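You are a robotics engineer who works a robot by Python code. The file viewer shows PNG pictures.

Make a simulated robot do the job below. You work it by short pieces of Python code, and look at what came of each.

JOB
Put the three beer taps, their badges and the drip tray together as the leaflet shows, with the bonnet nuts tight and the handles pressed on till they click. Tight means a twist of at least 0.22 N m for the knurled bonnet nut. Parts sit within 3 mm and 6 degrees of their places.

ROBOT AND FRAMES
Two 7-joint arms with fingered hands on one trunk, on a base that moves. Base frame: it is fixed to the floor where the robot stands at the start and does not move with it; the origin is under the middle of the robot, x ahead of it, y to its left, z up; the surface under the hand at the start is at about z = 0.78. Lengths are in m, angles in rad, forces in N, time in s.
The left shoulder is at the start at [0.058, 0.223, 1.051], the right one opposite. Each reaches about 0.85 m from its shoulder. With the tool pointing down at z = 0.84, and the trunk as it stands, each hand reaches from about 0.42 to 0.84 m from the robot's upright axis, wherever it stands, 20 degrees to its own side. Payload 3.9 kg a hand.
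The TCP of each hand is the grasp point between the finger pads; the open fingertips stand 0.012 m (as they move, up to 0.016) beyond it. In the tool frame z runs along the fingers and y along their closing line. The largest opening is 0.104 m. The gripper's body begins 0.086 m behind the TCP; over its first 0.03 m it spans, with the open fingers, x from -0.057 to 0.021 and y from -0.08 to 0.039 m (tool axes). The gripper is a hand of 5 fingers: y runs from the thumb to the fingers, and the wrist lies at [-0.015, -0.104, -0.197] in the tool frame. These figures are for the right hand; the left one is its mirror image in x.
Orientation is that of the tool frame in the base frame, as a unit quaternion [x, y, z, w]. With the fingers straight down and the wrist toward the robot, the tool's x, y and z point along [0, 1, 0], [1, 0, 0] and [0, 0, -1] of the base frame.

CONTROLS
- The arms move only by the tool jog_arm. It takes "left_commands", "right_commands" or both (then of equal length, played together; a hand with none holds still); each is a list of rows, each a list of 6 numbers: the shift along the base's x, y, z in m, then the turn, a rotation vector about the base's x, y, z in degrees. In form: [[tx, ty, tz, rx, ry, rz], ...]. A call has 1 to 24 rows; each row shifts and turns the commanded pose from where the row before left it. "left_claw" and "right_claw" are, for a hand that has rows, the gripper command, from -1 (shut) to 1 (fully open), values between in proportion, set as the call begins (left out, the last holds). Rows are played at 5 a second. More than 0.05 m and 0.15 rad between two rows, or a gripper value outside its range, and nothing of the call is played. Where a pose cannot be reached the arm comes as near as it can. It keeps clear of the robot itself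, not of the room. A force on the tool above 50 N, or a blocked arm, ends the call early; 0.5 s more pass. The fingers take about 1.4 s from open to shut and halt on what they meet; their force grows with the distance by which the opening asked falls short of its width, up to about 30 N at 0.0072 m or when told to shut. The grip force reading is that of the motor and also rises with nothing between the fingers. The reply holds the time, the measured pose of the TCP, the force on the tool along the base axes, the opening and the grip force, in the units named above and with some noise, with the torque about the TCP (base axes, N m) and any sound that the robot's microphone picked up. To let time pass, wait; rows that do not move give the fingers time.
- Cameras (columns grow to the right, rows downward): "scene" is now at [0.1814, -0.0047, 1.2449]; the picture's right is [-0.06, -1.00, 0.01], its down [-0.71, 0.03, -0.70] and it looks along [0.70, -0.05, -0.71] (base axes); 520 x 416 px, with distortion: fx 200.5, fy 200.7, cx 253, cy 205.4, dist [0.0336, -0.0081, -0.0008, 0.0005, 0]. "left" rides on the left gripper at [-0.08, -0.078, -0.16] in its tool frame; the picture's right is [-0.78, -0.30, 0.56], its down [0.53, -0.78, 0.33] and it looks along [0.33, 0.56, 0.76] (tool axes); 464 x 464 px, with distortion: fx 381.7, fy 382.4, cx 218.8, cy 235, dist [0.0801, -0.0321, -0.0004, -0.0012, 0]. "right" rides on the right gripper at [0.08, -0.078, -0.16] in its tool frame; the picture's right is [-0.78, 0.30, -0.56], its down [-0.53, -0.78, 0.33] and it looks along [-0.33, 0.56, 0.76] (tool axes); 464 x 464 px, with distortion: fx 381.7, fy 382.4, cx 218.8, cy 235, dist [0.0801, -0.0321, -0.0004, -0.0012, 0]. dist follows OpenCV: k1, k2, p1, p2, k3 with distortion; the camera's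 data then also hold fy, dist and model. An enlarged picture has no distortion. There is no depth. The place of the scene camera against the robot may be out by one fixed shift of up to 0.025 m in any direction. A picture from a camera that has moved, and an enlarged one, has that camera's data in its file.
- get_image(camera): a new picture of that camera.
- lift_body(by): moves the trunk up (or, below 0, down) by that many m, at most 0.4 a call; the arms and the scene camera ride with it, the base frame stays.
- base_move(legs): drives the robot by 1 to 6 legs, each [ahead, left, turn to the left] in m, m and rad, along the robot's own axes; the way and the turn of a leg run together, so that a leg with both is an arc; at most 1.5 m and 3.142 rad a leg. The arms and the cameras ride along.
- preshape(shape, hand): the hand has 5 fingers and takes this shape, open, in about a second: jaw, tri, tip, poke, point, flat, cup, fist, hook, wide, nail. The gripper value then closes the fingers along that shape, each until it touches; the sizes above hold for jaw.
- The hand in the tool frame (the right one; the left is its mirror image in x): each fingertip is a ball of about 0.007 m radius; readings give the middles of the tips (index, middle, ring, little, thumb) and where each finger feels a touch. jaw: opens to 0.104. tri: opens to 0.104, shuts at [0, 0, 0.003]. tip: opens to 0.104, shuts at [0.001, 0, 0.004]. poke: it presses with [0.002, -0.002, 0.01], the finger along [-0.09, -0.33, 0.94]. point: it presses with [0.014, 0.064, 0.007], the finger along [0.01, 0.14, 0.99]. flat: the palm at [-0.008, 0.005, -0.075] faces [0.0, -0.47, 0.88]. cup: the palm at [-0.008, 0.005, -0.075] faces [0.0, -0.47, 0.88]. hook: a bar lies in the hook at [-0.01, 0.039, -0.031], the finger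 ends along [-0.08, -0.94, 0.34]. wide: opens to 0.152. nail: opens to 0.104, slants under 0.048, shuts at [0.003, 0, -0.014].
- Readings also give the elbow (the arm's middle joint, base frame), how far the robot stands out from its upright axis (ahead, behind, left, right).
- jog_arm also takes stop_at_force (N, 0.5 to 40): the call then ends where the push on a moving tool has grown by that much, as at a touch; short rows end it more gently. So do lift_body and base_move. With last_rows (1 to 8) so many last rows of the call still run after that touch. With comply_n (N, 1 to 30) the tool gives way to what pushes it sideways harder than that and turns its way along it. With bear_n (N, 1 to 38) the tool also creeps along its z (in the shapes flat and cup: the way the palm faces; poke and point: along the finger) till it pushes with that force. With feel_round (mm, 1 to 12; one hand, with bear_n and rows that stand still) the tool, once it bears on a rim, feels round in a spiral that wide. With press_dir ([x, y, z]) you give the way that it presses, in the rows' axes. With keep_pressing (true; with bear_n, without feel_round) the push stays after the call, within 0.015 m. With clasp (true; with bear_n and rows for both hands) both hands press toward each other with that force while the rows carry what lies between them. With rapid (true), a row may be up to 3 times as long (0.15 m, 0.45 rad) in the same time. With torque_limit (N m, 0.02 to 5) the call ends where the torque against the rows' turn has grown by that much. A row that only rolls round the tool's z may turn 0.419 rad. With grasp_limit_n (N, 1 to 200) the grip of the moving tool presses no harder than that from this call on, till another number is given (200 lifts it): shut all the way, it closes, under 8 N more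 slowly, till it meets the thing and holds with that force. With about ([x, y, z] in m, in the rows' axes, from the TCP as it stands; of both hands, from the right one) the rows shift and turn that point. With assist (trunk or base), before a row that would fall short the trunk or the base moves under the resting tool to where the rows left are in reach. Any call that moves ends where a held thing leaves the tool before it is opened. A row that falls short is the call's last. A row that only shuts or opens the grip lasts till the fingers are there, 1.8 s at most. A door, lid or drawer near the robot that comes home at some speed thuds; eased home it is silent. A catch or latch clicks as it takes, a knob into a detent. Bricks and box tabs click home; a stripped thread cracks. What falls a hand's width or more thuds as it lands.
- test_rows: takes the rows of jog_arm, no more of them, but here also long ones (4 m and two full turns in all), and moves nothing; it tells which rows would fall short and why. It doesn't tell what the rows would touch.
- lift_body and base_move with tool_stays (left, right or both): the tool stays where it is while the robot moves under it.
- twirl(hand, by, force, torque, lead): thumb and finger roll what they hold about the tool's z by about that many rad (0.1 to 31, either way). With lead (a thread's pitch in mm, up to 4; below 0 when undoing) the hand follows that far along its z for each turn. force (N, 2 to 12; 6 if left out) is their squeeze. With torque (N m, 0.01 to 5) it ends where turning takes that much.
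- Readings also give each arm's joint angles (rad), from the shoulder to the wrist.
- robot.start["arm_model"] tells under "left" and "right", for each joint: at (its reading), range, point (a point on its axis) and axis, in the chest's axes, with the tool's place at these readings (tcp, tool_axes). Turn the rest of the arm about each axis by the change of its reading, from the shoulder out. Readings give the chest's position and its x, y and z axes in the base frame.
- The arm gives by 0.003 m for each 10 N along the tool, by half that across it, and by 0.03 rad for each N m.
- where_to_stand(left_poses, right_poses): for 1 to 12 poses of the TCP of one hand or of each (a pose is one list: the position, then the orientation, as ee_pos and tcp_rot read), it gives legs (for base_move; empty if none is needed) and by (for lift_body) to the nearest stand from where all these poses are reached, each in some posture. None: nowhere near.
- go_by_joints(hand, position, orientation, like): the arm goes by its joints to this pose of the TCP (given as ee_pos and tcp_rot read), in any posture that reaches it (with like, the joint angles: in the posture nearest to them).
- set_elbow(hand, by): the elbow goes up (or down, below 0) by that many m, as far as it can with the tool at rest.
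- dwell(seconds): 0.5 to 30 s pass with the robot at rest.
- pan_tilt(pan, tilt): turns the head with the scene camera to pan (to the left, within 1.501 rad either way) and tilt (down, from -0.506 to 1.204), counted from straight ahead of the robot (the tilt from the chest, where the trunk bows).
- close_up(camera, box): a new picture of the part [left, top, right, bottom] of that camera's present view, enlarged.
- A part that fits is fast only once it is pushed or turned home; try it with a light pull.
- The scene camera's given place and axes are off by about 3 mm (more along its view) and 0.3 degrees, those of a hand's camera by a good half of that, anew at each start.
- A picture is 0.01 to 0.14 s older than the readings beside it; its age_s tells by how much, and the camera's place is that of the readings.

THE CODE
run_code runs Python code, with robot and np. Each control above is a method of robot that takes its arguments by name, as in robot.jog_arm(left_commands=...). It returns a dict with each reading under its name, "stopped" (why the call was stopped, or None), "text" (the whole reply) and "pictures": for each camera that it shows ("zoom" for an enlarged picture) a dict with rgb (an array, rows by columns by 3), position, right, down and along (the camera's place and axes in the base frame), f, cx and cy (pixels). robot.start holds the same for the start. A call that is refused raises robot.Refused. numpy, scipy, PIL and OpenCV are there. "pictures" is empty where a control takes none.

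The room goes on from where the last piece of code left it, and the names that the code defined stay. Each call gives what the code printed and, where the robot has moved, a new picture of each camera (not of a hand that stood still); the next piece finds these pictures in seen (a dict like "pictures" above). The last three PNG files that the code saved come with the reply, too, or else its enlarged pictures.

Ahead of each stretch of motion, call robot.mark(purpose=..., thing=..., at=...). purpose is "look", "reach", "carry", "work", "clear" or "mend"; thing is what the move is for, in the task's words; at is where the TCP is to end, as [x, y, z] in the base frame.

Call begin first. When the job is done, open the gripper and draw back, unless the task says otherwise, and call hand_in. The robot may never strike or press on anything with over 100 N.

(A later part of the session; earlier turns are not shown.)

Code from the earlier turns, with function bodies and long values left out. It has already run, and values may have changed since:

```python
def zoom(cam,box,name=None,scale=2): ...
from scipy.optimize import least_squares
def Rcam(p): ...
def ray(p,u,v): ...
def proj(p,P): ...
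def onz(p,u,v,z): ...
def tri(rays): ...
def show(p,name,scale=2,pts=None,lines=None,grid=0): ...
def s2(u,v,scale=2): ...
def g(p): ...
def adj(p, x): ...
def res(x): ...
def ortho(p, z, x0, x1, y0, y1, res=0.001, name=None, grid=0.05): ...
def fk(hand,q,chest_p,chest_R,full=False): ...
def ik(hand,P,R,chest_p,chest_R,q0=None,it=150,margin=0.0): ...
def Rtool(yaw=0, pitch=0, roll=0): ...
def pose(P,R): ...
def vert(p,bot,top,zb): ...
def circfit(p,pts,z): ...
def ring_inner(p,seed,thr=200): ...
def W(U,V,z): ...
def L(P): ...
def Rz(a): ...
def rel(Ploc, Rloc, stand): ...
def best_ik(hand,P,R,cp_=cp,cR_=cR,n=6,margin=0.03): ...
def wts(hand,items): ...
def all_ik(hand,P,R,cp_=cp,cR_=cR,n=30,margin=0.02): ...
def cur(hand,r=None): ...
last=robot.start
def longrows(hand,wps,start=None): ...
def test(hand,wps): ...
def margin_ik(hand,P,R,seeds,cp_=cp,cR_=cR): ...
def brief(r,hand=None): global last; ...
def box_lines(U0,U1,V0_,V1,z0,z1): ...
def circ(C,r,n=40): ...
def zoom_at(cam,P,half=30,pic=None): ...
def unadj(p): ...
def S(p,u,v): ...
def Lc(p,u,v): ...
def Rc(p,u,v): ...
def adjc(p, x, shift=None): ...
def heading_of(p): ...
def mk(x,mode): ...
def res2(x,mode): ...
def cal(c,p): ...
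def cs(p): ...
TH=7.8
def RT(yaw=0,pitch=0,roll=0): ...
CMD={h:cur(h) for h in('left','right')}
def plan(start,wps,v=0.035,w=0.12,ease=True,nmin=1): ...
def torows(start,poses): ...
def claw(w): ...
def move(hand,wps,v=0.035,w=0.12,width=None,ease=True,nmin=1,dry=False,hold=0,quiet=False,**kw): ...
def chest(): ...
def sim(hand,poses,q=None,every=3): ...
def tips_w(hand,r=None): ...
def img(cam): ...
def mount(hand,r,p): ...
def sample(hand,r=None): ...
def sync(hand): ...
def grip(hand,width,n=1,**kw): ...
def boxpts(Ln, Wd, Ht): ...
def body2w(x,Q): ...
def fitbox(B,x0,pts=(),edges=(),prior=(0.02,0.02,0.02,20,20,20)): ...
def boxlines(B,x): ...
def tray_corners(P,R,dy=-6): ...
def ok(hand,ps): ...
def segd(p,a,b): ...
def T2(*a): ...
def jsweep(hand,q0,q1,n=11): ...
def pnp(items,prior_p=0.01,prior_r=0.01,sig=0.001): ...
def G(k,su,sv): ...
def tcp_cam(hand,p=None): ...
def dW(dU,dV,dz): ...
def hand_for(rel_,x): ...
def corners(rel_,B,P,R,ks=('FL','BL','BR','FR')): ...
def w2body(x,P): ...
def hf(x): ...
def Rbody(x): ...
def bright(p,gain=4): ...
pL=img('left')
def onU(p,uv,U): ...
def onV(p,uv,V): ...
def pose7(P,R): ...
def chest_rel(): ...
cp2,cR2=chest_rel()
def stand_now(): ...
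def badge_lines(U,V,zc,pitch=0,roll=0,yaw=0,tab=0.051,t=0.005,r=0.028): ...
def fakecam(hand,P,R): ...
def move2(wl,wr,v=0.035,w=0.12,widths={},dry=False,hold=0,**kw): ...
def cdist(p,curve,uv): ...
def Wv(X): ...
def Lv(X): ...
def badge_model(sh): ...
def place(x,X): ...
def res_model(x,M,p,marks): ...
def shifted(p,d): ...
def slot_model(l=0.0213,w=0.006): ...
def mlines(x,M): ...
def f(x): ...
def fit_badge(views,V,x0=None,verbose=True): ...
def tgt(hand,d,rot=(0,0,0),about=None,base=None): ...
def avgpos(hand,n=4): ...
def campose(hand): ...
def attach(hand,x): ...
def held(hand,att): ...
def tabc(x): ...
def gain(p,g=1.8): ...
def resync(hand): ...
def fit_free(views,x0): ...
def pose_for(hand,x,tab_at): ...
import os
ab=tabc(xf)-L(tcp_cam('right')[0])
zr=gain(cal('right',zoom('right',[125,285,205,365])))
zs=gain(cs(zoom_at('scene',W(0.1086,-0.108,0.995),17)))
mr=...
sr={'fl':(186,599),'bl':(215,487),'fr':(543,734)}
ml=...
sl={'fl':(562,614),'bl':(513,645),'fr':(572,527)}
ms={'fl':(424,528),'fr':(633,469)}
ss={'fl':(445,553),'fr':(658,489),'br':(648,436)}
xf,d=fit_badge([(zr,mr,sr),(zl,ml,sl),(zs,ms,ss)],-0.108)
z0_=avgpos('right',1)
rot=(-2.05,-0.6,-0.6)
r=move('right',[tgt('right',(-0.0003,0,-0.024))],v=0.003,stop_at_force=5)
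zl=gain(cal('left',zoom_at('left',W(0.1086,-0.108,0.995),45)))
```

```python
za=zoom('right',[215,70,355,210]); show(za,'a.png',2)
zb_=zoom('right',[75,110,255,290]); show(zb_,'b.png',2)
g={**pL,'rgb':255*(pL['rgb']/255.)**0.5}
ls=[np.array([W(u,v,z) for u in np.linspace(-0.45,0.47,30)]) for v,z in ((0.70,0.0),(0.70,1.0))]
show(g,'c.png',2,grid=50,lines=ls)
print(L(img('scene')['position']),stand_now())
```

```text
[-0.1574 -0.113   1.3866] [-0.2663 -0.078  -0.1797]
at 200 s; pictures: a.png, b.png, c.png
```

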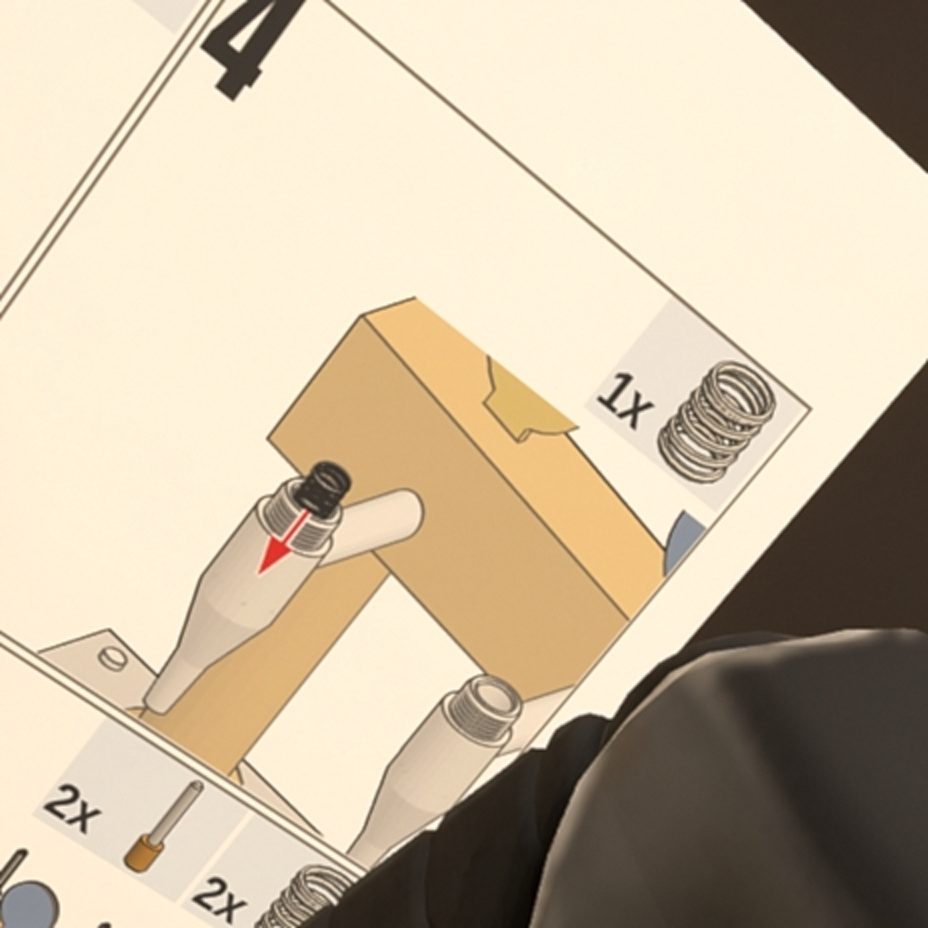

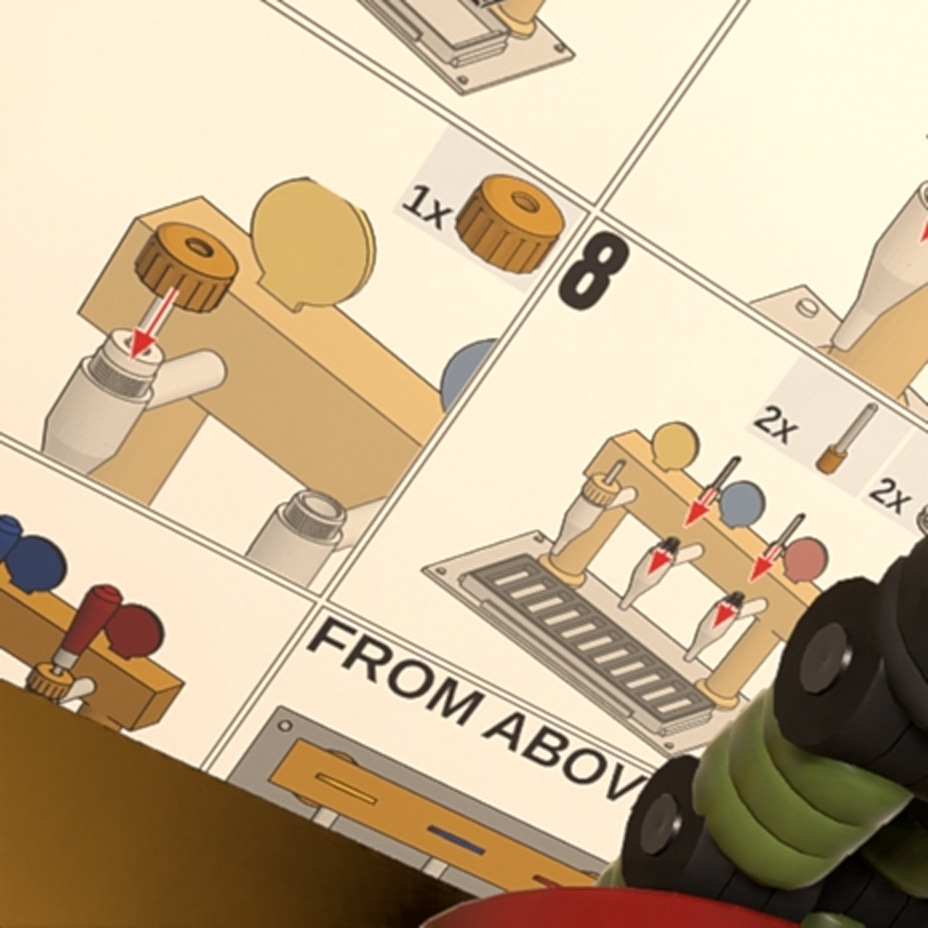

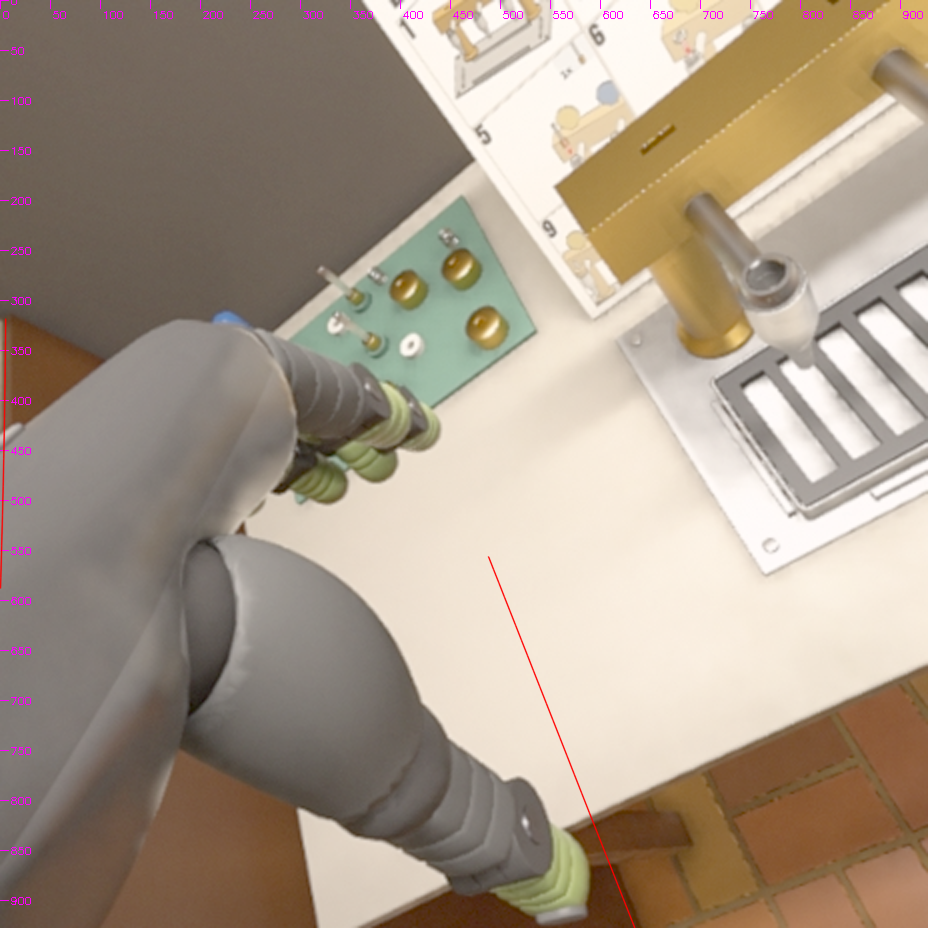

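```python
ST2=(-0.282,0.085,0)
qr=np.array(last['right_joint angles'])
tg=[W(0,v,z) for v in (0.11,0.0,-0.109) for z in (0.96,1.04)]
mirq=np.array([1.26,1.69,-1.27,1.73,2.57,-1.22,-1.38])
for P,y,p in [((0.0,-0.30,0.99),75,35),((0.0,-0.30,0.97),60,35),((0.02,-0.30,0.97),60,45),((0.0,-0.29,0.96),50,40),((0.0,-0.29,0.96),50,55),((-0.02,-0.29,0.95),45,50),((0.02,-0.28,0.95),70,50),((0.05,-0.30,0.95),70,50)]:
    R=RT(y,p); fc=fakecam('right',W(*P),R); o=[]
    for st in (stand_now(),ST2):
        Pr,Rr=rel(P,Rtool(y,p),st); m,q=margin_ik('right',Pr,Rr,[mirq,qr],cp2,cR2); o.append((round(float(m),2),None if q is None else np.round(q,1).tolist()))
    print(P,y,p,np.round(L(fc['position']),3),np.round(proj(fc,tg)).astype(int).tolist(),'\n     ',o)
```

```text
(0.0, -0.3, 0.99) 75 35 [-0.118 -0.43   1.076] [[120, 106], [153, 55], [127, 135], [168, 76], [137, 179], [190, 107]] 
      [(0.2, [1.9, 1.8, -2.2, 2.3, 2.7, -0.7, -1.6]), (0.2, [2.1, 1.9, -2.3, 1.7, 2.7, -1.3, -1.7])]
(0.0, -0.3, 0.97) 60 35 [-0.147 -0.395  1.056] [[50, 41], [86, -22], [71, 80], [115, 7], [100, 134], [157, 49]] 
      [(0.1, [1.6, 1.9, -2.1, 2.4, 2.8, -0.4, -1.8]), (0.3, [2.1, 2.1, -2.3, 1.9, 2.6, -1.1, -1.6])]
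(0.02, -0.3, 0.97) 60 45 [-0.133 -0.406  1.028] [[6, 76], [43, 16], [28, 107], [73, 36], [59, 151], [116, 65]] 
      [(0.2, [1.8, 1.8, -2.4, 2.3, 0.1, 0.5, 0.9]), (0.3, [1.0, 1.8, -1.7, 1.8, 0.2, 1.1, 0.9])]
(0.0, -0.29, 0.96) 50 40 [-0.166 -0.363  1.032] [[-21, 19], [18, -54], [16, 64], [64, -18], [66, 127], [127, 31]] 
      [(0.05, [1.9, 2.0, -2.5, 2.4, 2.8, -0.3, -1.9]), (0.3, [1.1, 1.9, -1.8, 2.0, 0.3, 0.9, 0.8])]
(0.0, -0.29, 0.96) 50 55 [-0.174 -0.373  0.988] [[-62, 85], [-18, 22], [-20, 120], [32, 46], [39, 167], [100, 79]] 
      [(-0.0, None), (0.3, [1.5, 1.9, -2.3, 1.8, 0.3, 1.1, 0.7])]
(-0.02, -0.29, 0.95) 45 50 [-0.199 -0.356  0.993] [[-58, 46], [-14, -22], [-7, 88], [43, 11], [60, 144], [120, 55]] 
      [(0.1, [1.1, 1.7, -2.2, 2.4, -2.2, -0.7, 2.9]), (0.3, [1.5, 2.0, -2.3, 1.9, 0.3, 0.9, 0.7])]
(0.02, -0.28, 0.95) 70 50 [-0.114 -0.415  0.993] [[59, 122], [95, 69], [76, 142], [120, 77], [103, 172], [160, 90]] 
      [(0.3, [1.4, 1.6, -2.2, 2.1, 0.3, 0.8, 0.6]), (0.3, [1.4, 1.6, -2.1, 1.6, 0.2, 1.3, 0.9])]
(0.05, -0.3, 0.95) 70 50 [-0.084 -0.435  0.993] [[34, 104], [70, 50], [46, 120], [90, 55], [65, 145], [122, 61]] 
      [(0.3, [1.4, 1.5, -2.1, 2.0, 0.3, 0.8, 0.7]), (0.3, [1.3, 1.5, -2.0, 1.5, 0.2, 1.3, 0.9])]
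at 200 s; pictures: none, as the robot has not moved
```

```python
for P,y,p in [((-0.04,-0.29,1.0),68,25),((-0.05,-0.29,0.99),65,25),((-0.03,-0.30,0.99),70,22),((-0.06,-0.28,0.98),60,22)]:
    R=RT(y,p); fc=fakecam('right',W(*P),R); o=[]
    for st in (stand_now(),ST2):
        Pr,Rr=rel(P,Rtool(y,p),st); m,q=margin_ik('right',Pr,Rr,[mirq],cp2,cR2); o.append((round(float(m),2),None if q is None else np.round(q,1).tolist()))
    print(P,y,p,np.round(L(fc['position']),3),np.round(proj(fc,tg)).astype(int).tolist(),'\n     ',o)
resync('right'); resync('left')
ROBS=(W(-0.03,-0.30,1.0),RT(70,24))
wr=[(W(0.113,-0.15,1.05),RT(-3,4)),(W(0.10,-0.25,1.05),RT(12,8)),(W(0.05,-0.31,1.025),RT(45,17)),ROBS]
wl=[(W(0.19,0.335,1.0),RT(-58,12)),(W(0.31,0.31,0.93),RT(-45,6))]
pl,pr=move2(wl,wr,dry=True); sim('left',pl); sim('right',pr)
```

```text
(-0.04, -0.29, 1.0) 68 25 [-0.166 -0.388  1.112] [[138, 66], [174, 11], [151, 110], [194, 48], [168, 171], [223, 102]] 
      [(0.0, [1.1, 1.9, -1.5, 2.5, 2.5, -0.5, -1.4]), (0.3, [1.7, 2.0, -1.8, 2.0, 2.6, -1.1, -1.5])]
(-0.05, -0.29, 0.99) 65 25 [-0.181 -0.382  1.102] [[135, 54], [171, -4], [152, 100], [196, 36], [174, 162], [231, 92]] 
      [(-0.01, None), (0.3, [1.6, 2.1, -1.8, 2.1, 2.6, -1.1, -1.6])]
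(-0.03, -0.3, 0.99) 70 22 [-0.15  -0.397  1.109] [[153, 45], [190, -13], [163, 88], [208, 24], [176, 148], [233, 76]] 
      [(0.05, [1.1, 1.8, -1.5, 2.5, 2.4, -0.6, -1.3]), (0.3, [1.6, 2.0, -1.8, 2.0, 2.6, -1.1, -1.6])]
(-0.06, -0.28, 0.98) 60 22 [-0.195 -0.355  1.099] [[131, 24], [170, -41], [154, 77], [201, 7], [184, 147], [244, 73]] 
      [(-0.03, None), (0.3, [1.5, 2.1, -1.8, 2.2, 2.6, -0.9, -1.6])]
right hand would fall short: row 5, 6, 7, 8, 9, 10, 11, 12, 13, 14, 15 (row 5: joint 4 at its end (1 is at the shoulder); short by 0.016 m and 0.052 rad; another posture of the arm reaches the last pose; with assist the robot looks for a place from which the rows are in reach)
15 True False
0 0.0 [ 1.36  1.66 -1.34  1.71  2.54 -1.23 -1.34] tcp [0.088 0.323 1.048] elb [-0.26   0.476  1.2  ] wr [0.043 0.482 1.199]
3 0.0 [ 1.35  1.53 -1.34  1.59  2.42 -1.17 -1.25] tcp [0.138 0.334 1.025] elb [-0.219  0.475  1.191] wr [0.084 0.479 1.186]
6 0.0 [ 1.36  1.4  -1.36  1.47  2.29 -1.09 -1.14] tcp [0.191 0.335 1.   ] elb [-0.175  0.467  1.18 ] wr [0.127 0.464 1.171]
9 0.0 [ 1.36  1.25 -1.39  1.35  2.19 -1.01 -1.04] tcp [0.242 0.327 0.972] elb [-0.131  0.452  1.169] wr [0.172 0.444 1.149]
12 0.0001 [ 1.36  1.09 -1.43  1.19  2.1  -0.94 -0.95] tcp [0.292 0.316 0.942] elb [-0.085  0.429  1.158] wr [0.216 0.42  1.125]
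14 0.0 [ 1.37  1.02 -1.45  1.12  2.08 -0.91 -0.92] tcp [0.31 0.31 0.93] elb [-0.068  0.417  1.153] wr [0.233 0.409 1.115]
0 0.0 [ 1.79  0.42 -1.67  2.26  1.03 -1.72  1.91] tcp [ 0.114 -0.119  1.028] elb [ 0.051 -0.414  1.252] wr [-0.005 -0.118  1.217]
3 0.0 [ 1.83  0.89 -1.64  2.48  1.   -1.48  1.54] tcp [ 0.105 -0.211  1.05 ] elb [-0.035 -0.541  1.245] wr [-0.018 -0.238  1.235]
6 0.0069 [ 1.83  1.4  -1.7   2.51  1.09 -0.98  0.88] tcp [ 0.089 -0.282  1.045] elb [-0.177 -0.618  1.209] wr [-0.025 -0.355  1.22 ]
9 0.0001 [ 1.77  1.73 -1.77  2.5   1.51 -0.64  0.03] tcp [ 0.053 -0.31   1.027] elb [-0.281 -0.625  1.185] wr [-0.05  -0.428  1.186]
12 0.0001 [ 1.78  1.87 -1.91  2.45  2.13 -0.67 -0.87] tcp [-0.002 -0.304  1.008] elb [-0.326 -0.617  1.174] wr [-0.066 -0.463  1.151]
14 0.0001 [ 1.8   1.92 -1.98  2.45  2.26 -0.76 -1.11] tcp [-0.03 -0.3   1.  ] elb [-0.342 -0.612  1.167] wr [-0.076 -0.47   1.138]
at 200 s; pictures: scene
```

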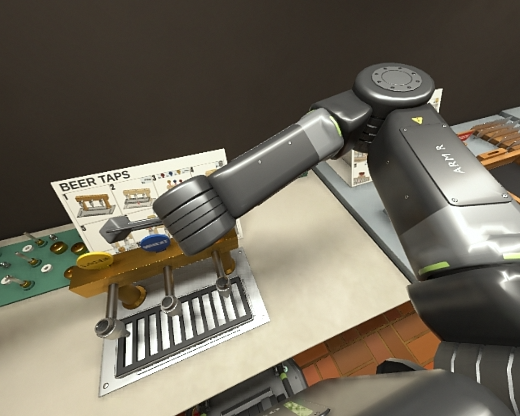

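```python
wr=[(W(0.115,-0.15,1.05),RT(-3,4)),(W(0.14,-0.27,1.05),RT(12,8)),(W(0.09,-0.41,1.025),RT(45,17)),(W(-0.014,-0.463,1.0),RT(70,24))]
pl,pr=move2(wl,wr,dry=True); sim('right',pr)
if ok('left',pl) and ok('right',pr):
    robot.mark(purpose='clear',thing='red badge',at=W(-0.014,-0.463,1.0).tolist())
    r=grip('right',0.026,n=3)
    r=brief(robot.preshape(shape='tip',hand='left'),'left'); print(r['left_fingertips'])
    resync('right'); resync('left')
    r=move2(wl,wr,widths={'left':0.028}); print(r['left_fingertips'])
```

```text
16 True True
0 0.0 [ 1.79  0.42 -1.67  2.26  1.03 -1.72  1.92] tcp [ 0.113 -0.119  1.027] elb [ 0.051 -0.413  1.252] wr [-0.006 -0.118  1.216]
3 0.0 [ 1.82  0.83 -1.64  2.39  1.   -1.48  1.54] tcp [ 0.128 -0.202  1.05 ] elb [-0.021 -0.527  1.246] wr [ 0.006 -0.225  1.236]
6 0.0001 [ 1.8   1.33 -1.67  2.39  1.07 -1.03  0.91] tcp [ 0.135 -0.299  1.048] elb [-0.154 -0.611  1.213] wr [ 0.01  -0.357  1.225]
9 0.0 [ 1.76  1.71 -1.72  2.24  1.72 -0.7  -0.19] tcp [ 0.105 -0.384  1.032] elb [-0.277 -0.625  1.187] wr [-0.006 -0.489  1.196]
12 0.0001 [ 1.83  1.88 -1.85  2.03  2.35 -0.96 -1.12] tcp [ 0.052 -0.44   1.014] elb [-0.328 -0.616  1.171] wr [-0.026 -0.588  1.163]
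15 0.0 [ 1.85  1.99 -1.91  1.94  2.49 -1.26 -1.46] tcp [-0.014 -0.463  1.   ] elb [-0.361 -0.605  1.158] wr [-0.06  -0.633  1.138]
t=201.8 stop=None
 right UVz=[ 0.1126 -0.1104  1.0134] zaxis=[ 0.071 -0.034 -0.997] yaw=-7.2 F=[-0.1  0.9  1. ] T=[-0.02 -0.01 -0.02] w=0.0261 gf=0.1 q=[ 1.76  0.37 -1.69  2.25  1.   -1.75  1.97]
  | left_mean force: [-0.09, -0.04, -0.09]
  | right_mean force: [-0.21, 0.02, 0.15]
  | right joints allow a turn about the tool's z of: [1.222, -4.712]
t=202.7 stop=None
 left UVz=[0.0788 0.3209 1.0503] zaxis=[ 0.118 -0.324 -0.939] yaw=-69.8 F=[0.4 0.  0.4] T=[-0.04 -0.   -0.01] w=0.0976 gf=0.1 q=[ 1.37  1.69 -1.34  1.73  2.56 -1.24 -1.35]
[[0.0, 0.0579, 0.002], [0.0089, -0.0027, -0.0418], [0.0258, -0.0066, -0.0512], [0.0366, -0.0097, -0.0559], [0.0008, -0.0594, 0.0018]]
t=208.4 stop=None
 left UVz=[0.3105 0.3085 0.9289] zaxis=[ 0.071 -0.073 -0.995] yaw=-44.9 F=[-0.2  0.6  0.3] T=[-0.03  0.03  0.  ] w=0.0284 gf=0.1 q=[ 1.37  1.03 -1.45  1.13  2.07 -0.92 -0.92]
 right UVz=[-0.0135 -0.4632  1.0001] zaxis=[ 0.138  0.379 -0.915] yaw=70.0 F=[-0.4 -0.6 -0.1] T=[ 0.01  0.02 -0.04] w=0.0261 gf=0.1 q=[ 1.84  2.   -1.89  1.96  2.49 -1.25 -1.45]
  | left joints allow a turn about the tool's z of: [0.698, -3.142]
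  | right joints allow a turn about the tool's z of: [1.396, -2.269]
[[0.0005, 0.0206, 0.0038], [0.0088, -0.004, -0.0473], [0.0253, -0.0067, -0.0547], [0.0364, -0.0076, -0.0618], [0.0002, -0.0219, 0.0038]]
at 208 s; pictures: scene, right, left
```

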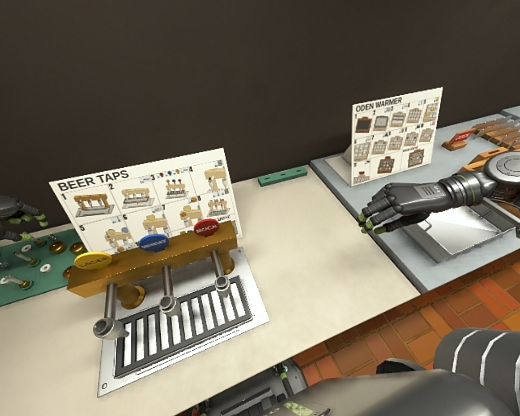

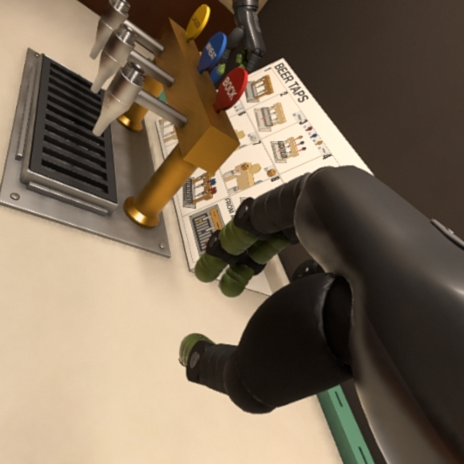

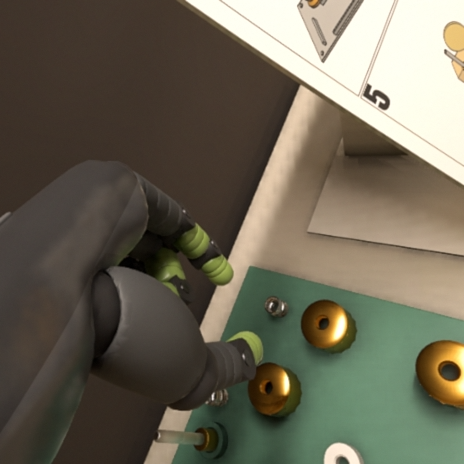

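```python
robot.mark(purpose='reach',thing='spring',at=W(0.369,0.286,0.806).tolist())
r=brief(robot.base_move(legs=[[-0.015,0.163,0.0]],tool_stays='left')); print(stand_now(),L(r['left_elbow']))
r=brief(robot.pan_tilt(pan=0.12,tilt=0.9),'left')
resync('left'); resync('right')
```

```text
t=212.4 stop=None
 left UVz=[0.3126 0.3062 0.9304] zaxis=[ 0.073 -0.072 -0.995] yaw=-45.0 F=[-0.  -0.2  0.3] T=[-0.   -0.02  0.  ] w=0.0284 gf=0.1 q=[ 1.44  0.84 -1.57  1.37  1.76 -0.72 -0.39]
 right UVz=[-0.0288 -0.2996  0.9996] zaxis=[ 0.137  0.381 -0.914] yaw=69.8 F=[0.2 0.1 0.4] T=[ 0.01 -0.   -0.04] w=0.0261 gf=0.0 q=[ 1.85  2.   -1.91  1.96  2.49 -1.25 -1.46]
[-0.2808  0.0846  0.1068] [-0.0305  0.5396  1.1591]
t=213.7 stop=None
 left UVz=[0.3126 0.3064 0.9303] zaxis=[ 0.071 -0.073 -0.995] yaw=-45.0 F=[ 0.2 -0.  -0.3] T=[0.   0.03 0.01] w=0.0284 gf=0.0 q=[ 1.44  0.85 -1.57  1.37  1.76 -0.72 -0.39]
at 214 s; pictures: scene, right
```

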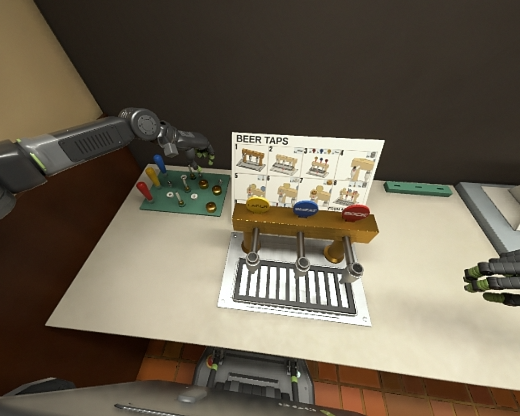

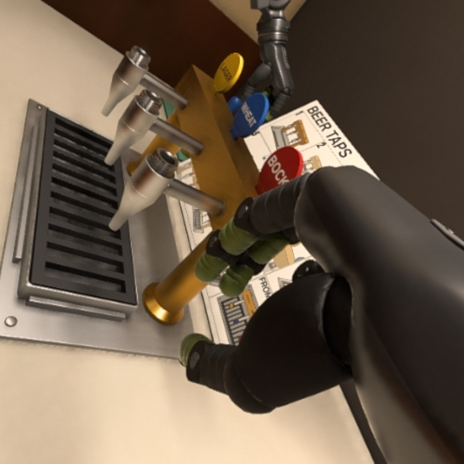

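```python
zl=gain(cal('left',zoom_at('left',W(0.369,0.286,0.797),39)),1.5); show(zl,'zl.png',2,grid=50)
zs=gain(cs(zoom_at('scene',W(0.35,0.33,0.80),18)),1.5); show(zs,'zs.png',2,grid=50)
zt=gain(cs(zoom_at('scene',W(0,0.11,0.96),17)),1.5); show(zt,'zt.png',2,grid=50)
```

```text
at 214 s; pictures: zl.png, zs.png, zt.png
```

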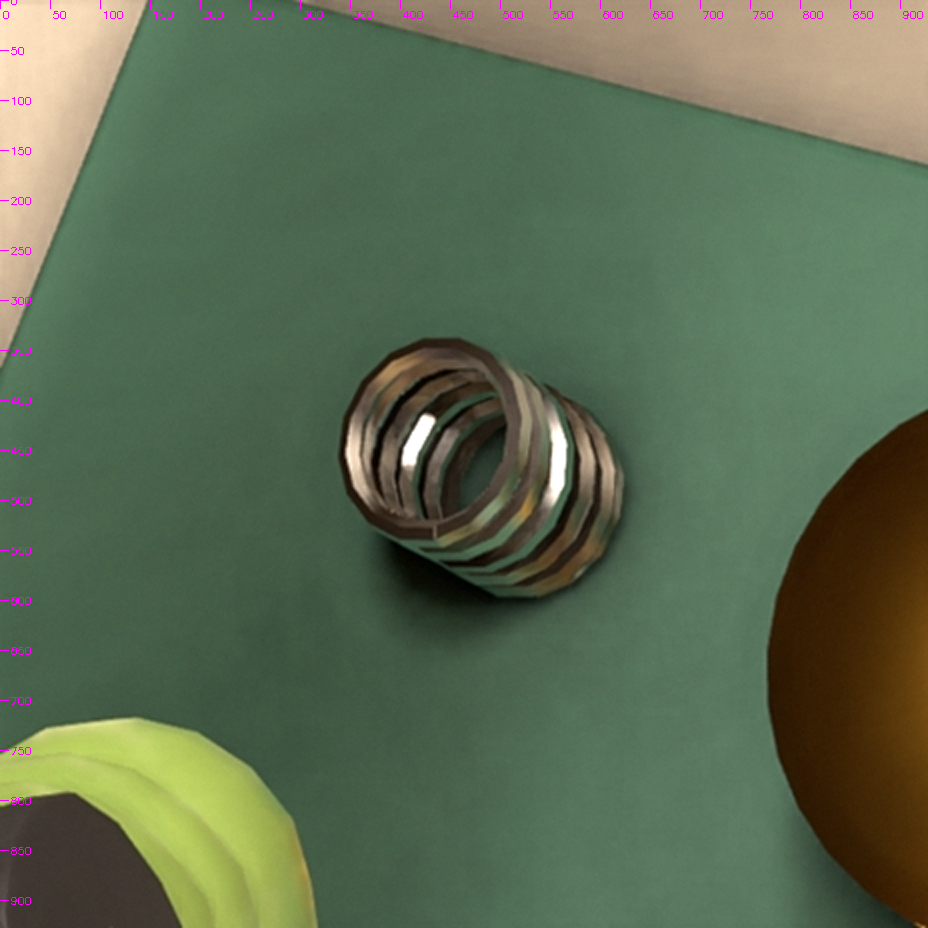

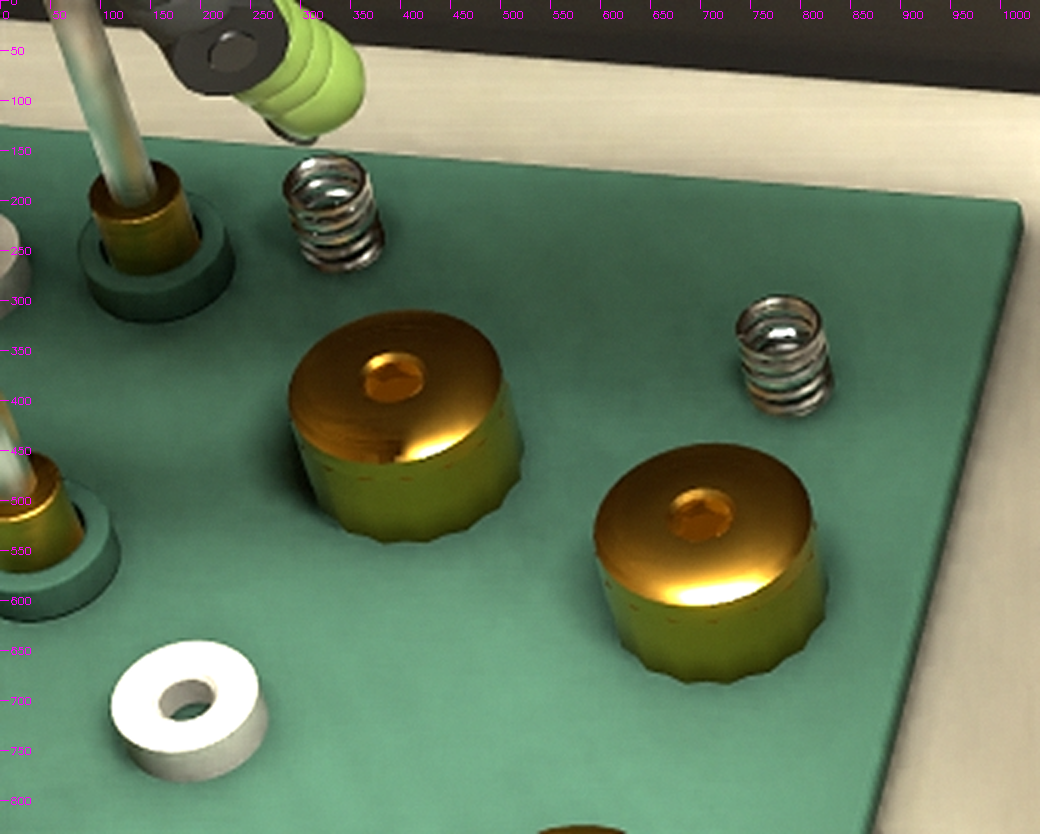

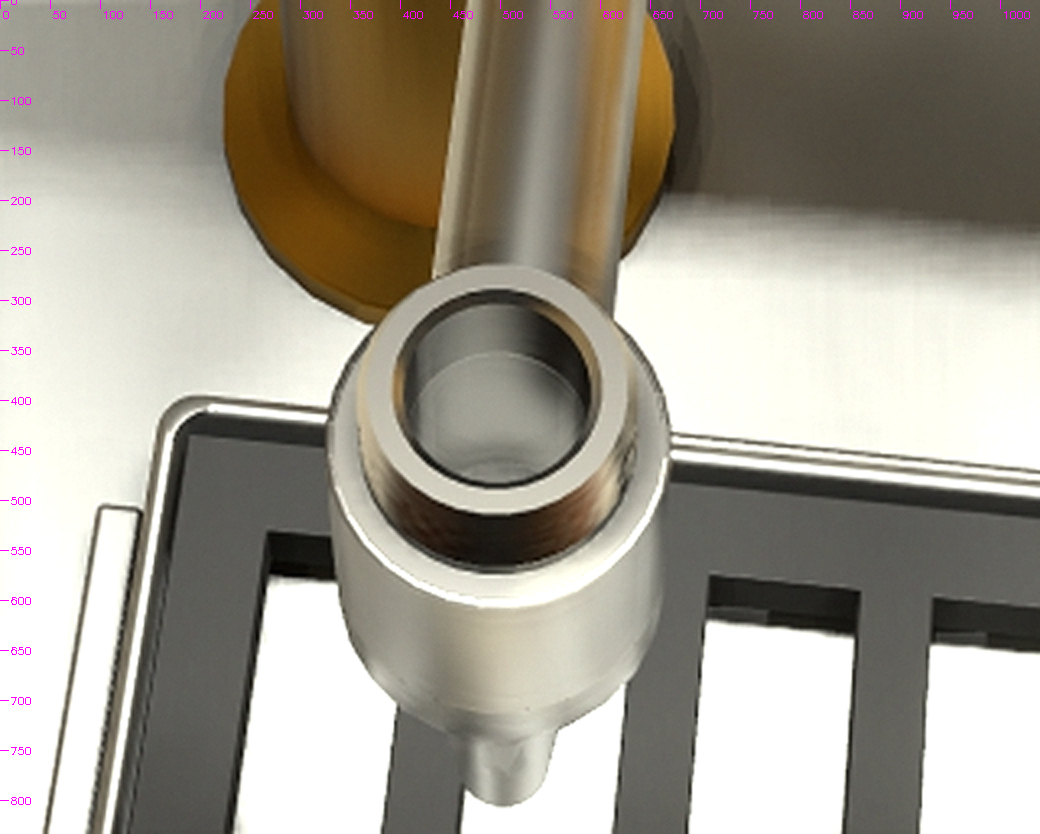

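```python
AN=np.linspace(0,2*np.pi,121)
def axisR(a,b):
    z=np.array([a,b,1.]); z/=np.linalg.norm(z); x=np.cross([0,1,0],z); x/=np.linalg.norm(x); return np.c_[x,np.cross(z,x),z]
def ring(pose,r,h):
    return Wv(np.c_[r*np.cos(AN),r*np.sin(AN),np.full(AN.size,h)]@axisR(pose[3],pose[4]).T+np.array(pose[:3]))
def rev_res(p,pose,marks,val):
    out=[]
    for m in marks:
        if m[0]=='c':
            X=ring(pose,val(m[1]),val(m[2])); out+=[2*cdist(p,X,uv) for uv in m[3]]
        elif m[0]=='p':
            X=Wv(np.array(pose[:3])+axisR(pose[3],pose[4])[:,2]*val(m[1])); out+=list(2*(proj(p,X)[0]-s2(*m[2])))
        else:
            A=Wv(np.array(pose[:3]))[0]; ax=Rz(TH)@axisR(pose[3],pose[4])[:,2]
            for uv in m[2]:
                o,dv=ray(p,*s2(*uv)); n=np.cross(dv,ax); n/=np.linalg.norm(n)
                t=np.linalg.lstsq(np.c_[dv,-ax],A-o,rcond=None)[0]
                rr=val(m[1])+(val(m[3])*t[1] if len(m)>3 else 0)
                out.append(2*p['f']*(abs((A-o)@n)-rr)/(t[0]*(dv@np.array(p['along']))))
    return out
def fit_rev(views,bodies,par={},shift=0.002,draw=None,verbose=True):
    """views: [(pic,{body:marks})]; bodies: {name:(pose0[5],sigma[5])}; par: {name:(v0,sigma)}"""
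    bn=list(bodies); pn=list(par); n=len(views)
    x0=np.r_[np.concatenate([bodies[b][0] for b in bn]),[par[k][0] for k in pn],np.zeros(3*n-3)]
    sg=np.r_[np.concatenate([bodies[b][1] for b in bn]),[par[k][1] for k in pn],np.full(3*n-3,shift)]
    def unpack(x):
        B={b:x[5*i:5*i+5] for i,b in enumerate(bn)}; Pv=dict(zip(pn,x[5*len(bn):])); S=np.r_[0,0,0,x[5*len(bn)+len(pn):]].reshape(-1,3)
        return B,Pv,S
    def f(x):
        B,Pv,S=unpack(x); val=lambda a:(Pv[a] if isinstance(a,str) else a); r=[]
        for (p,ms_),s_ in zip(views,S):
            p=shifted(p,s_)
            for b,mk_ in ms_.items(): r+=rev_res(p,B[b],mk_,val)
        return np.r_[r,(x-x0)/sg]
    s=least_squares(f,x0,x_scale=np.minimum(sg,0.01),loss='soft_l1',f_scale=2); B,Pv,S=unpack(s.x)
    if verbose:
        for b in bn: print(b,np.round(B[b][:3],4),'lean deg',np.round(np.degrees(B[b][3:]),1))
        print({k:round(float(v),4) for k,v in Pv.items()},'shifts',np.round(S[1:].ravel(),4),'rms',np.sqrt(np.mean(s.fun[:-len(x0)]**2)).round(2))
    if draw:
        val=lambda a:(Pv[a] if isinstance(a,str) else a)
        for i,((p,ms_),s_) in enumerate(zip(views,S)):
            if i not in draw: continue
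            ls=[ring(B[b],val(m[1]),val(m[2])) for _,mm in views for b,mk_ in mm.items() for m in mk_ if m[0]=='c']
            show(shifted(p,s_),'f%d.png'%i,2,lines=ls)
    return B,Pv,S
UP=[0.01,0.01,0.01,1e-4,1e-4]
B,Pv,S=fit_rev([(zl,{'s':[('c','r','h',[(339,452),(360,378),(440,338),(495,358),(436,540),(370,522)]),('c','r',0.0007,[(623,480),(600,562),(530,597),(590,412)])]}),
                (zs,{'s':[('c','r','h',[(736,330),(778,296),(822,320),(748,305)]),('c','r',0.0007,[(790,415),(833,382),(755,402)])]})],
               {'s':([0.369,0.286,0.788,0,0],UP)},{'r':(0.007,0.01),'h':(0.018,0.01)},shift=0.001,draw=[0])
B,Pv,S=fit_rev([(zt,{'t':[('c','ro',0,[(366,390),(497,265),(629,385),(497,514)]),('c','rc',0,[(393,390),(497,289),(602,388),(497,489)]),('c','rb','hc',[(497,303),(406,392),(589,392)]),('c','rb','hb',[(500,458)]),('c','rs','hs',[(327,440),(497,609),(671,440)]),('c','rb','hs',[(500,352)])]})],
               {'t':([-0.001,0.11,0.968,0,0],[0.01,0.01,1e-4,1e-4,1e-4])},{'ro':(0.0125,.01),'rc':(0.01,.01),'rb':(0.009,.01),'hc':(-0.001,.01),'hb':(-0.035,.02),'rs':(0.016,.01),'hs':(-0.011,.01)},draw=None)
```

```text
s [0.3645 0.2855 0.7966] lean deg [0. 0.]
{'r': 0.0072, 'h': 0.0158} shifts [0.     0.0003 0.0003] rms 1.45
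t [-0.0003  0.1122  0.968 ] lean deg [-0.  0.]
{'ro': 0.0118, 'rc': 0.0094, 'rb': 0.0083, 'hc': -0.0005, 'hb': -0.037, 'rs': 0.0158, 'hs': -0.0118} shifts [] rms 0.58
at 214 s; pictures: f0.png
```

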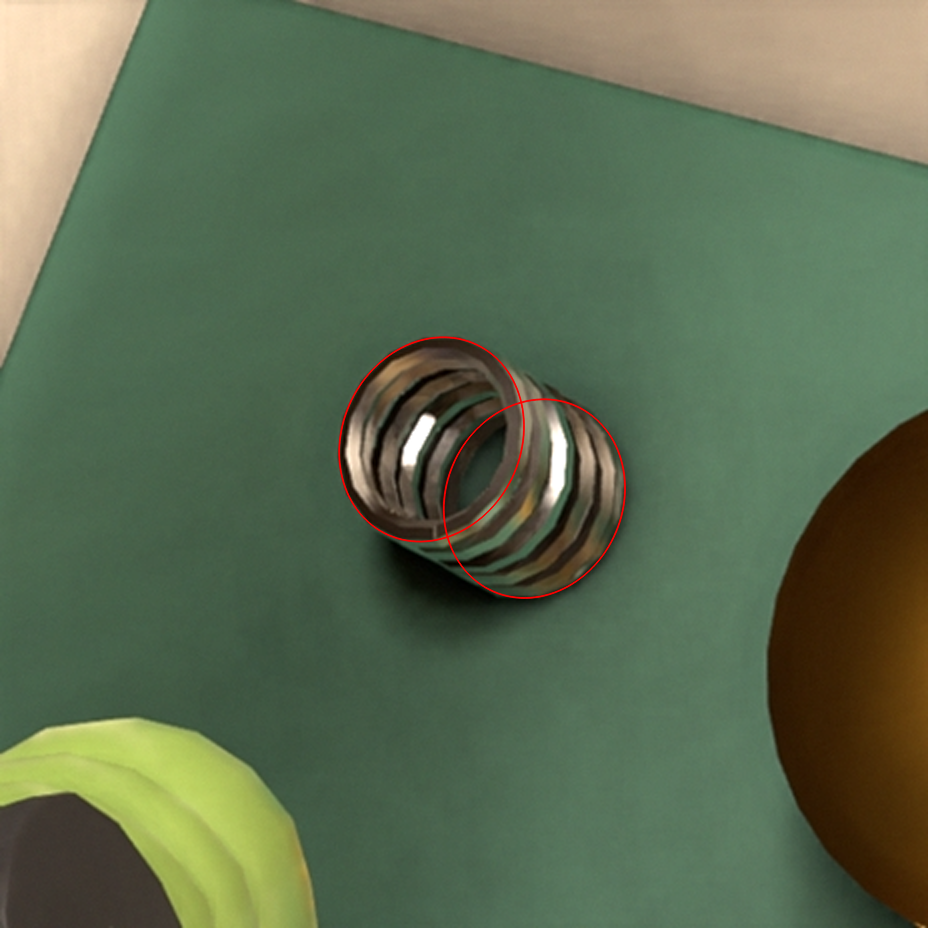

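```python
RL=RT(-45,0)
wps=[(W(0.355,0.29,0.875),RT(-45,2)),(W(0.369,0.2855,0.828),RL)]
ps=plan(CMD['left'],wps,v=0.025); print(len(ps)); sim('left',ps)
if ok('left',ps):
    r=move('left',wps,v=0.025,hold=1); print(L(r['left_elbow']),r['left_fingertips'])
    zl=gain(cal('left',zoom('left',[190,240,330,380])),1.4); show(zl,'zl.png',2,grid=50,pts=tips_w('left')[[0,4]])
    zs=gain(cs(zoom_at('scene',W(0.369,0.2855,0.815),17)),1.4); show(zs,'zs.png',2,grid=50,pts=tips_w('left')[[0,4]])
```

```text
7
0 0.0001 [ 1.43  0.81 -1.57  1.31  1.77 -0.73 -0.42] tcp [0.32  0.303 0.924] elb [-0.027  0.528  1.156] wr [0.244 0.4   1.11 ]
3 0.0001 [ 1.36  0.61 -1.56  1.    1.82 -0.75 -0.56] tcp [0.356 0.29  0.874] elb [0.008 0.477 1.131] wr [0.288 0.379 1.067]
6 0.0002 [ 1.29  0.48 -1.53  0.78  1.87 -0.76 -0.7 ] tcp [0.369 0.286 0.828] elb [0.022 0.439 1.107] wr [0.306 0.37  1.025]
t=216.2 stop=None
 left UVz=[0.3694 0.2874 0.8281] zaxis=[ 0.003  0.003 -1.   ] yaw=-45.2 F=[-0.4 -0.4 -0.5] T=[-0.02  0.    0.02] w=0.0284 gf=0.0 q=[ 1.28  0.49 -1.5   0.8   1.83 -0.77 -0.69]
  | left joints allow a turn about the tool's z of: [0.349, -0.175]
  meas-cmd [0.0004 0.0019 0.0001] 0.35
[0.0201 0.4417 1.1036] [[0.0005, 0.0206, 0.0038], [0.0088, -0.004, -0.0473], [0.0253, -0.0067, -0.0547], [0.0364, -0.0076, -0.0618], [0.0002, -0.0219, 0.0038]]
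at 216 s; pictures: scene, left, zl.png, zs.png
```

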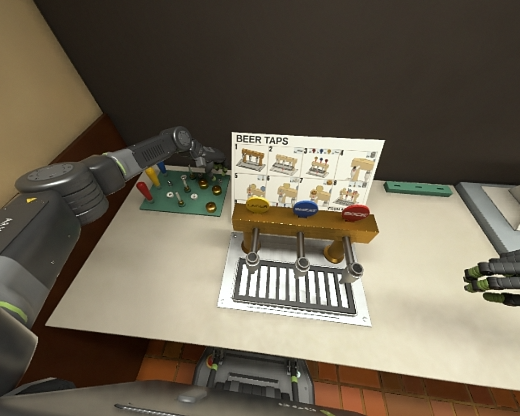

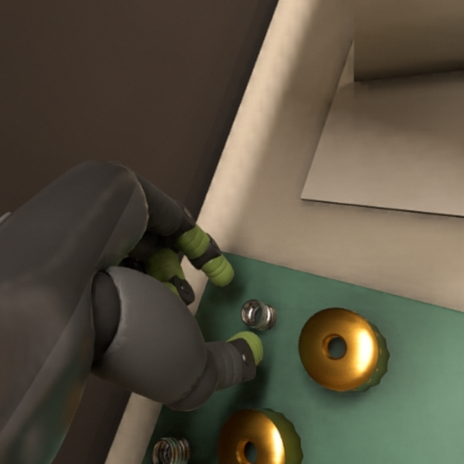

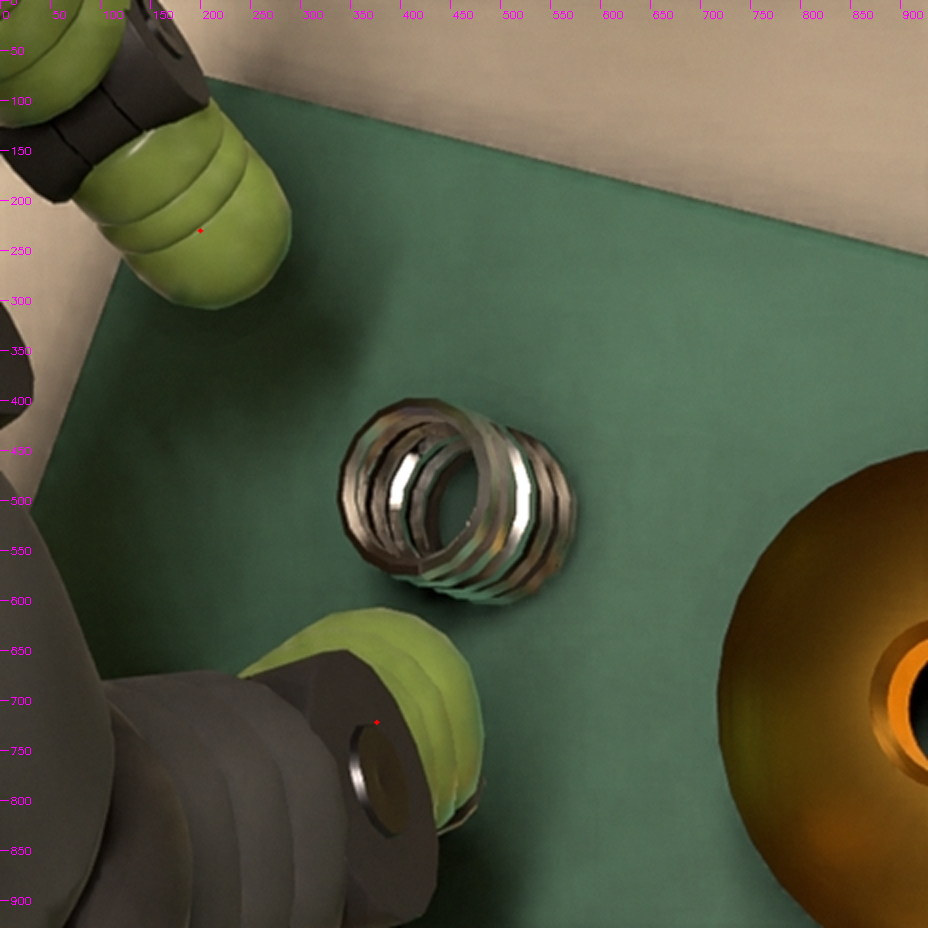

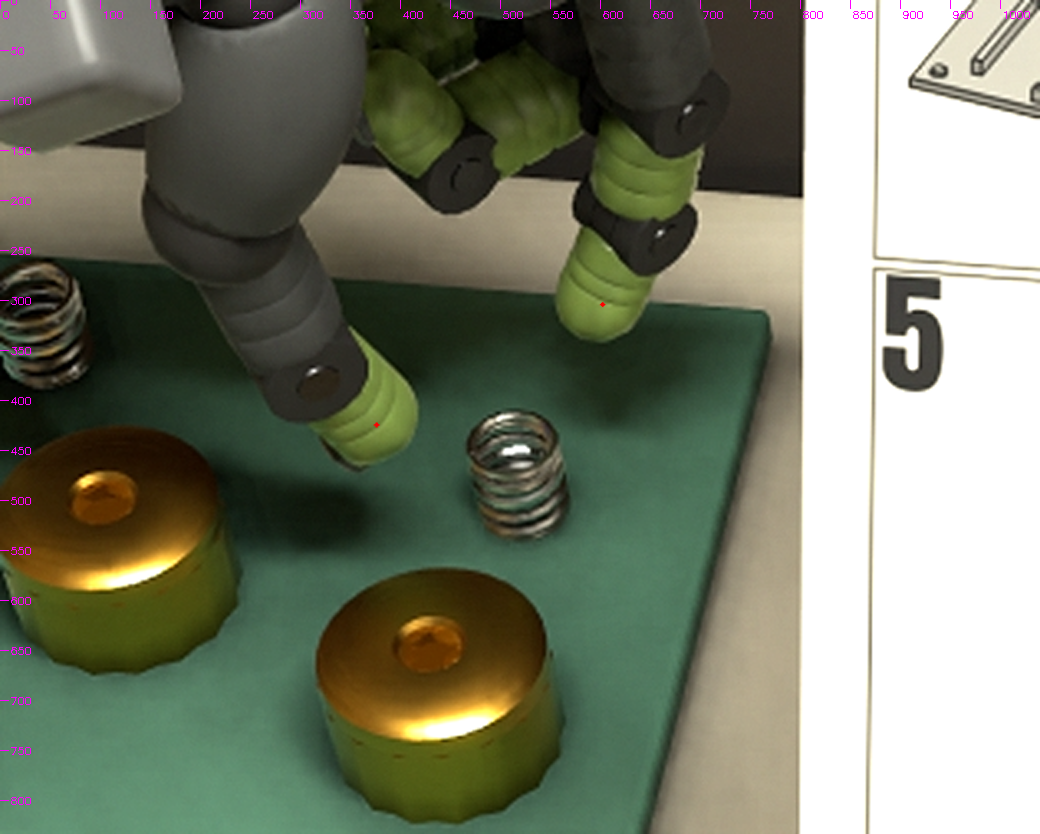

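```python
def pixshift(p,du,dv):
    return {**p,'cx':p['cx']+du/2,'cy':p['cy']+dv/2}
B,Pv,S=fit_rev([(pixshift(zl,4,-9),{'s':[('c','r','h',[(337,495),(362,425),(422,398),(470,412),(420,576),(365,555)]),('c','r',0.0007,[(577,510),(560,570),(495,604),(550,448)])]}),
                (pixshift(zs,-3,-5),{'s':[('c','r','h',[(467,447),(512,409),(560,438),(482,420)]),('c','r',0.0007,[(522,540),(569,503),(486,527)])]})],
               {'s':([0.369,0.286,0.788,0,0],UP)},{'r':(0.007,0.01),'h':(0.018,0.01)},shift=0.0003)
tp=Lv(tips_w('left')[[0,4]]); print(tp,tp.mean(0),L(CMD['left'][0]),L(tcp_cam('left')[0]))
```

```text
s [0.3695 0.2872 0.7889] lean deg [-0. -0.]
{'r': 0.0074, 'h': 0.0157} shifts [-0.0003  0.0003 -0.0002] rms 1.32
[[0.3843 0.2731 0.8243]
 [0.3542 0.3031 0.8243]] [0.3692 0.2881 0.8243] [0.369  0.2855 0.828 ] [0.3694 0.2887 0.828 ]
at 216 s; pictures: none, as the robot has not moved
```

```python
r=move('left',[tgt('left',(0.0003,-0.0008,-0.0235))],v=0.006,stop_at_force=3)
if not r['stopped']:
    r=grip('left',0.0,n=6,grasp_limit_n=4); print(r['left_fingertips'])
    if r['left_gripper_force']>2.5 and r['left_gripper_width']>0.008:
        robot.mark(purpose='carry',thing='spring',at=W(0,0.11,0.977).tolist())
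        r=move('left',[tgt('left',(0,0,0.025))],v=0.008)
zl=gain(cal('left',zoom('left',[190,255,300,365])),1.4); show(zl,'zl.png',2,grid=50,pts=tips_w('left')[[0,4]])
zs=gain(cs(zoom_at('scene',cur('left')[0]-[0,0,0.005],17)),1.4); show(zs,'zs.png',2,grid=50,pts=tips_w('left')[[0,4]])
```

```text
t=217.9 stop=None
 left UVz=[0.3688 0.2843 0.805 ] zaxis=[ 0.004  0.001 -1.   ] yaw=-45.2 F=[-0.5 -0.4 -0.1] T=[-0.02  0.01 -0.02] w=0.0284 gf=0.0 q=[ 1.25  0.46 -1.53  0.73  1.88 -0.74 -0.75]
  | left joints allow a turn about the tool's z of: [0.175, -0.175]
  meas-cmd [-0.0005 -0.0004  0.0005] 0.33
t=220.0 stop=None
 left UVz=[0.369  0.2843 0.8046] zaxis=[ 0.002  0.001 -1.   ] yaw=-45.0 F=[0.3 0.3 0.2] T=[-0.01 -0.03 -0.02] w=0.0119 gf=4.3 q=[ 1.25  0.45 -1.52  0.73  1.88 -0.74 -0.75]
  | left_mean force: [-0.02, -0.01, -0.01]
  | left_touch: [[-0.001, 0.0072, 0.0045], -, -, -, [-0.0004, -0.009, 0.0033]]
  | right_mean force: [0.05, -0.21, 0.0]
  | left joints allow a turn about the tool's z of: [0.175, -0.175]
[[-0.0018, 0.0116, 0.0045], [0.0082, -0.0024, -0.0556], [0.0253, -0.0069, -0.0623], [0.0358, -0.0067, -0.0677], [-0.0006, -0.0142, 0.0031]]
t=221.4 stop=None
 left UVz=[0.3704 0.2848 0.8292] zaxis=[ 0.001  0.003 -1.   ] yaw=-45.2 F=[-0.7  0.6 -0.6] T=[-0.04  0.02 -0.01] w=0.0119 gf=3.9 q=[ 1.3   0.49 -1.53  0.8   1.86 -0.76 -0.68]
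  | left_touch: [[-0.0013, 0.0068, 0.0038], -, -, -, [0.0001, -0.0078, 0.0034]]
  | left joints allow a turn about the tool's z of: [0.349, -0.175]
  meas-cmd [ 0.0011  0.0001 -0.0003] 0.24
at 221 s; pictures: scene, left, zl.png, zs.png
```

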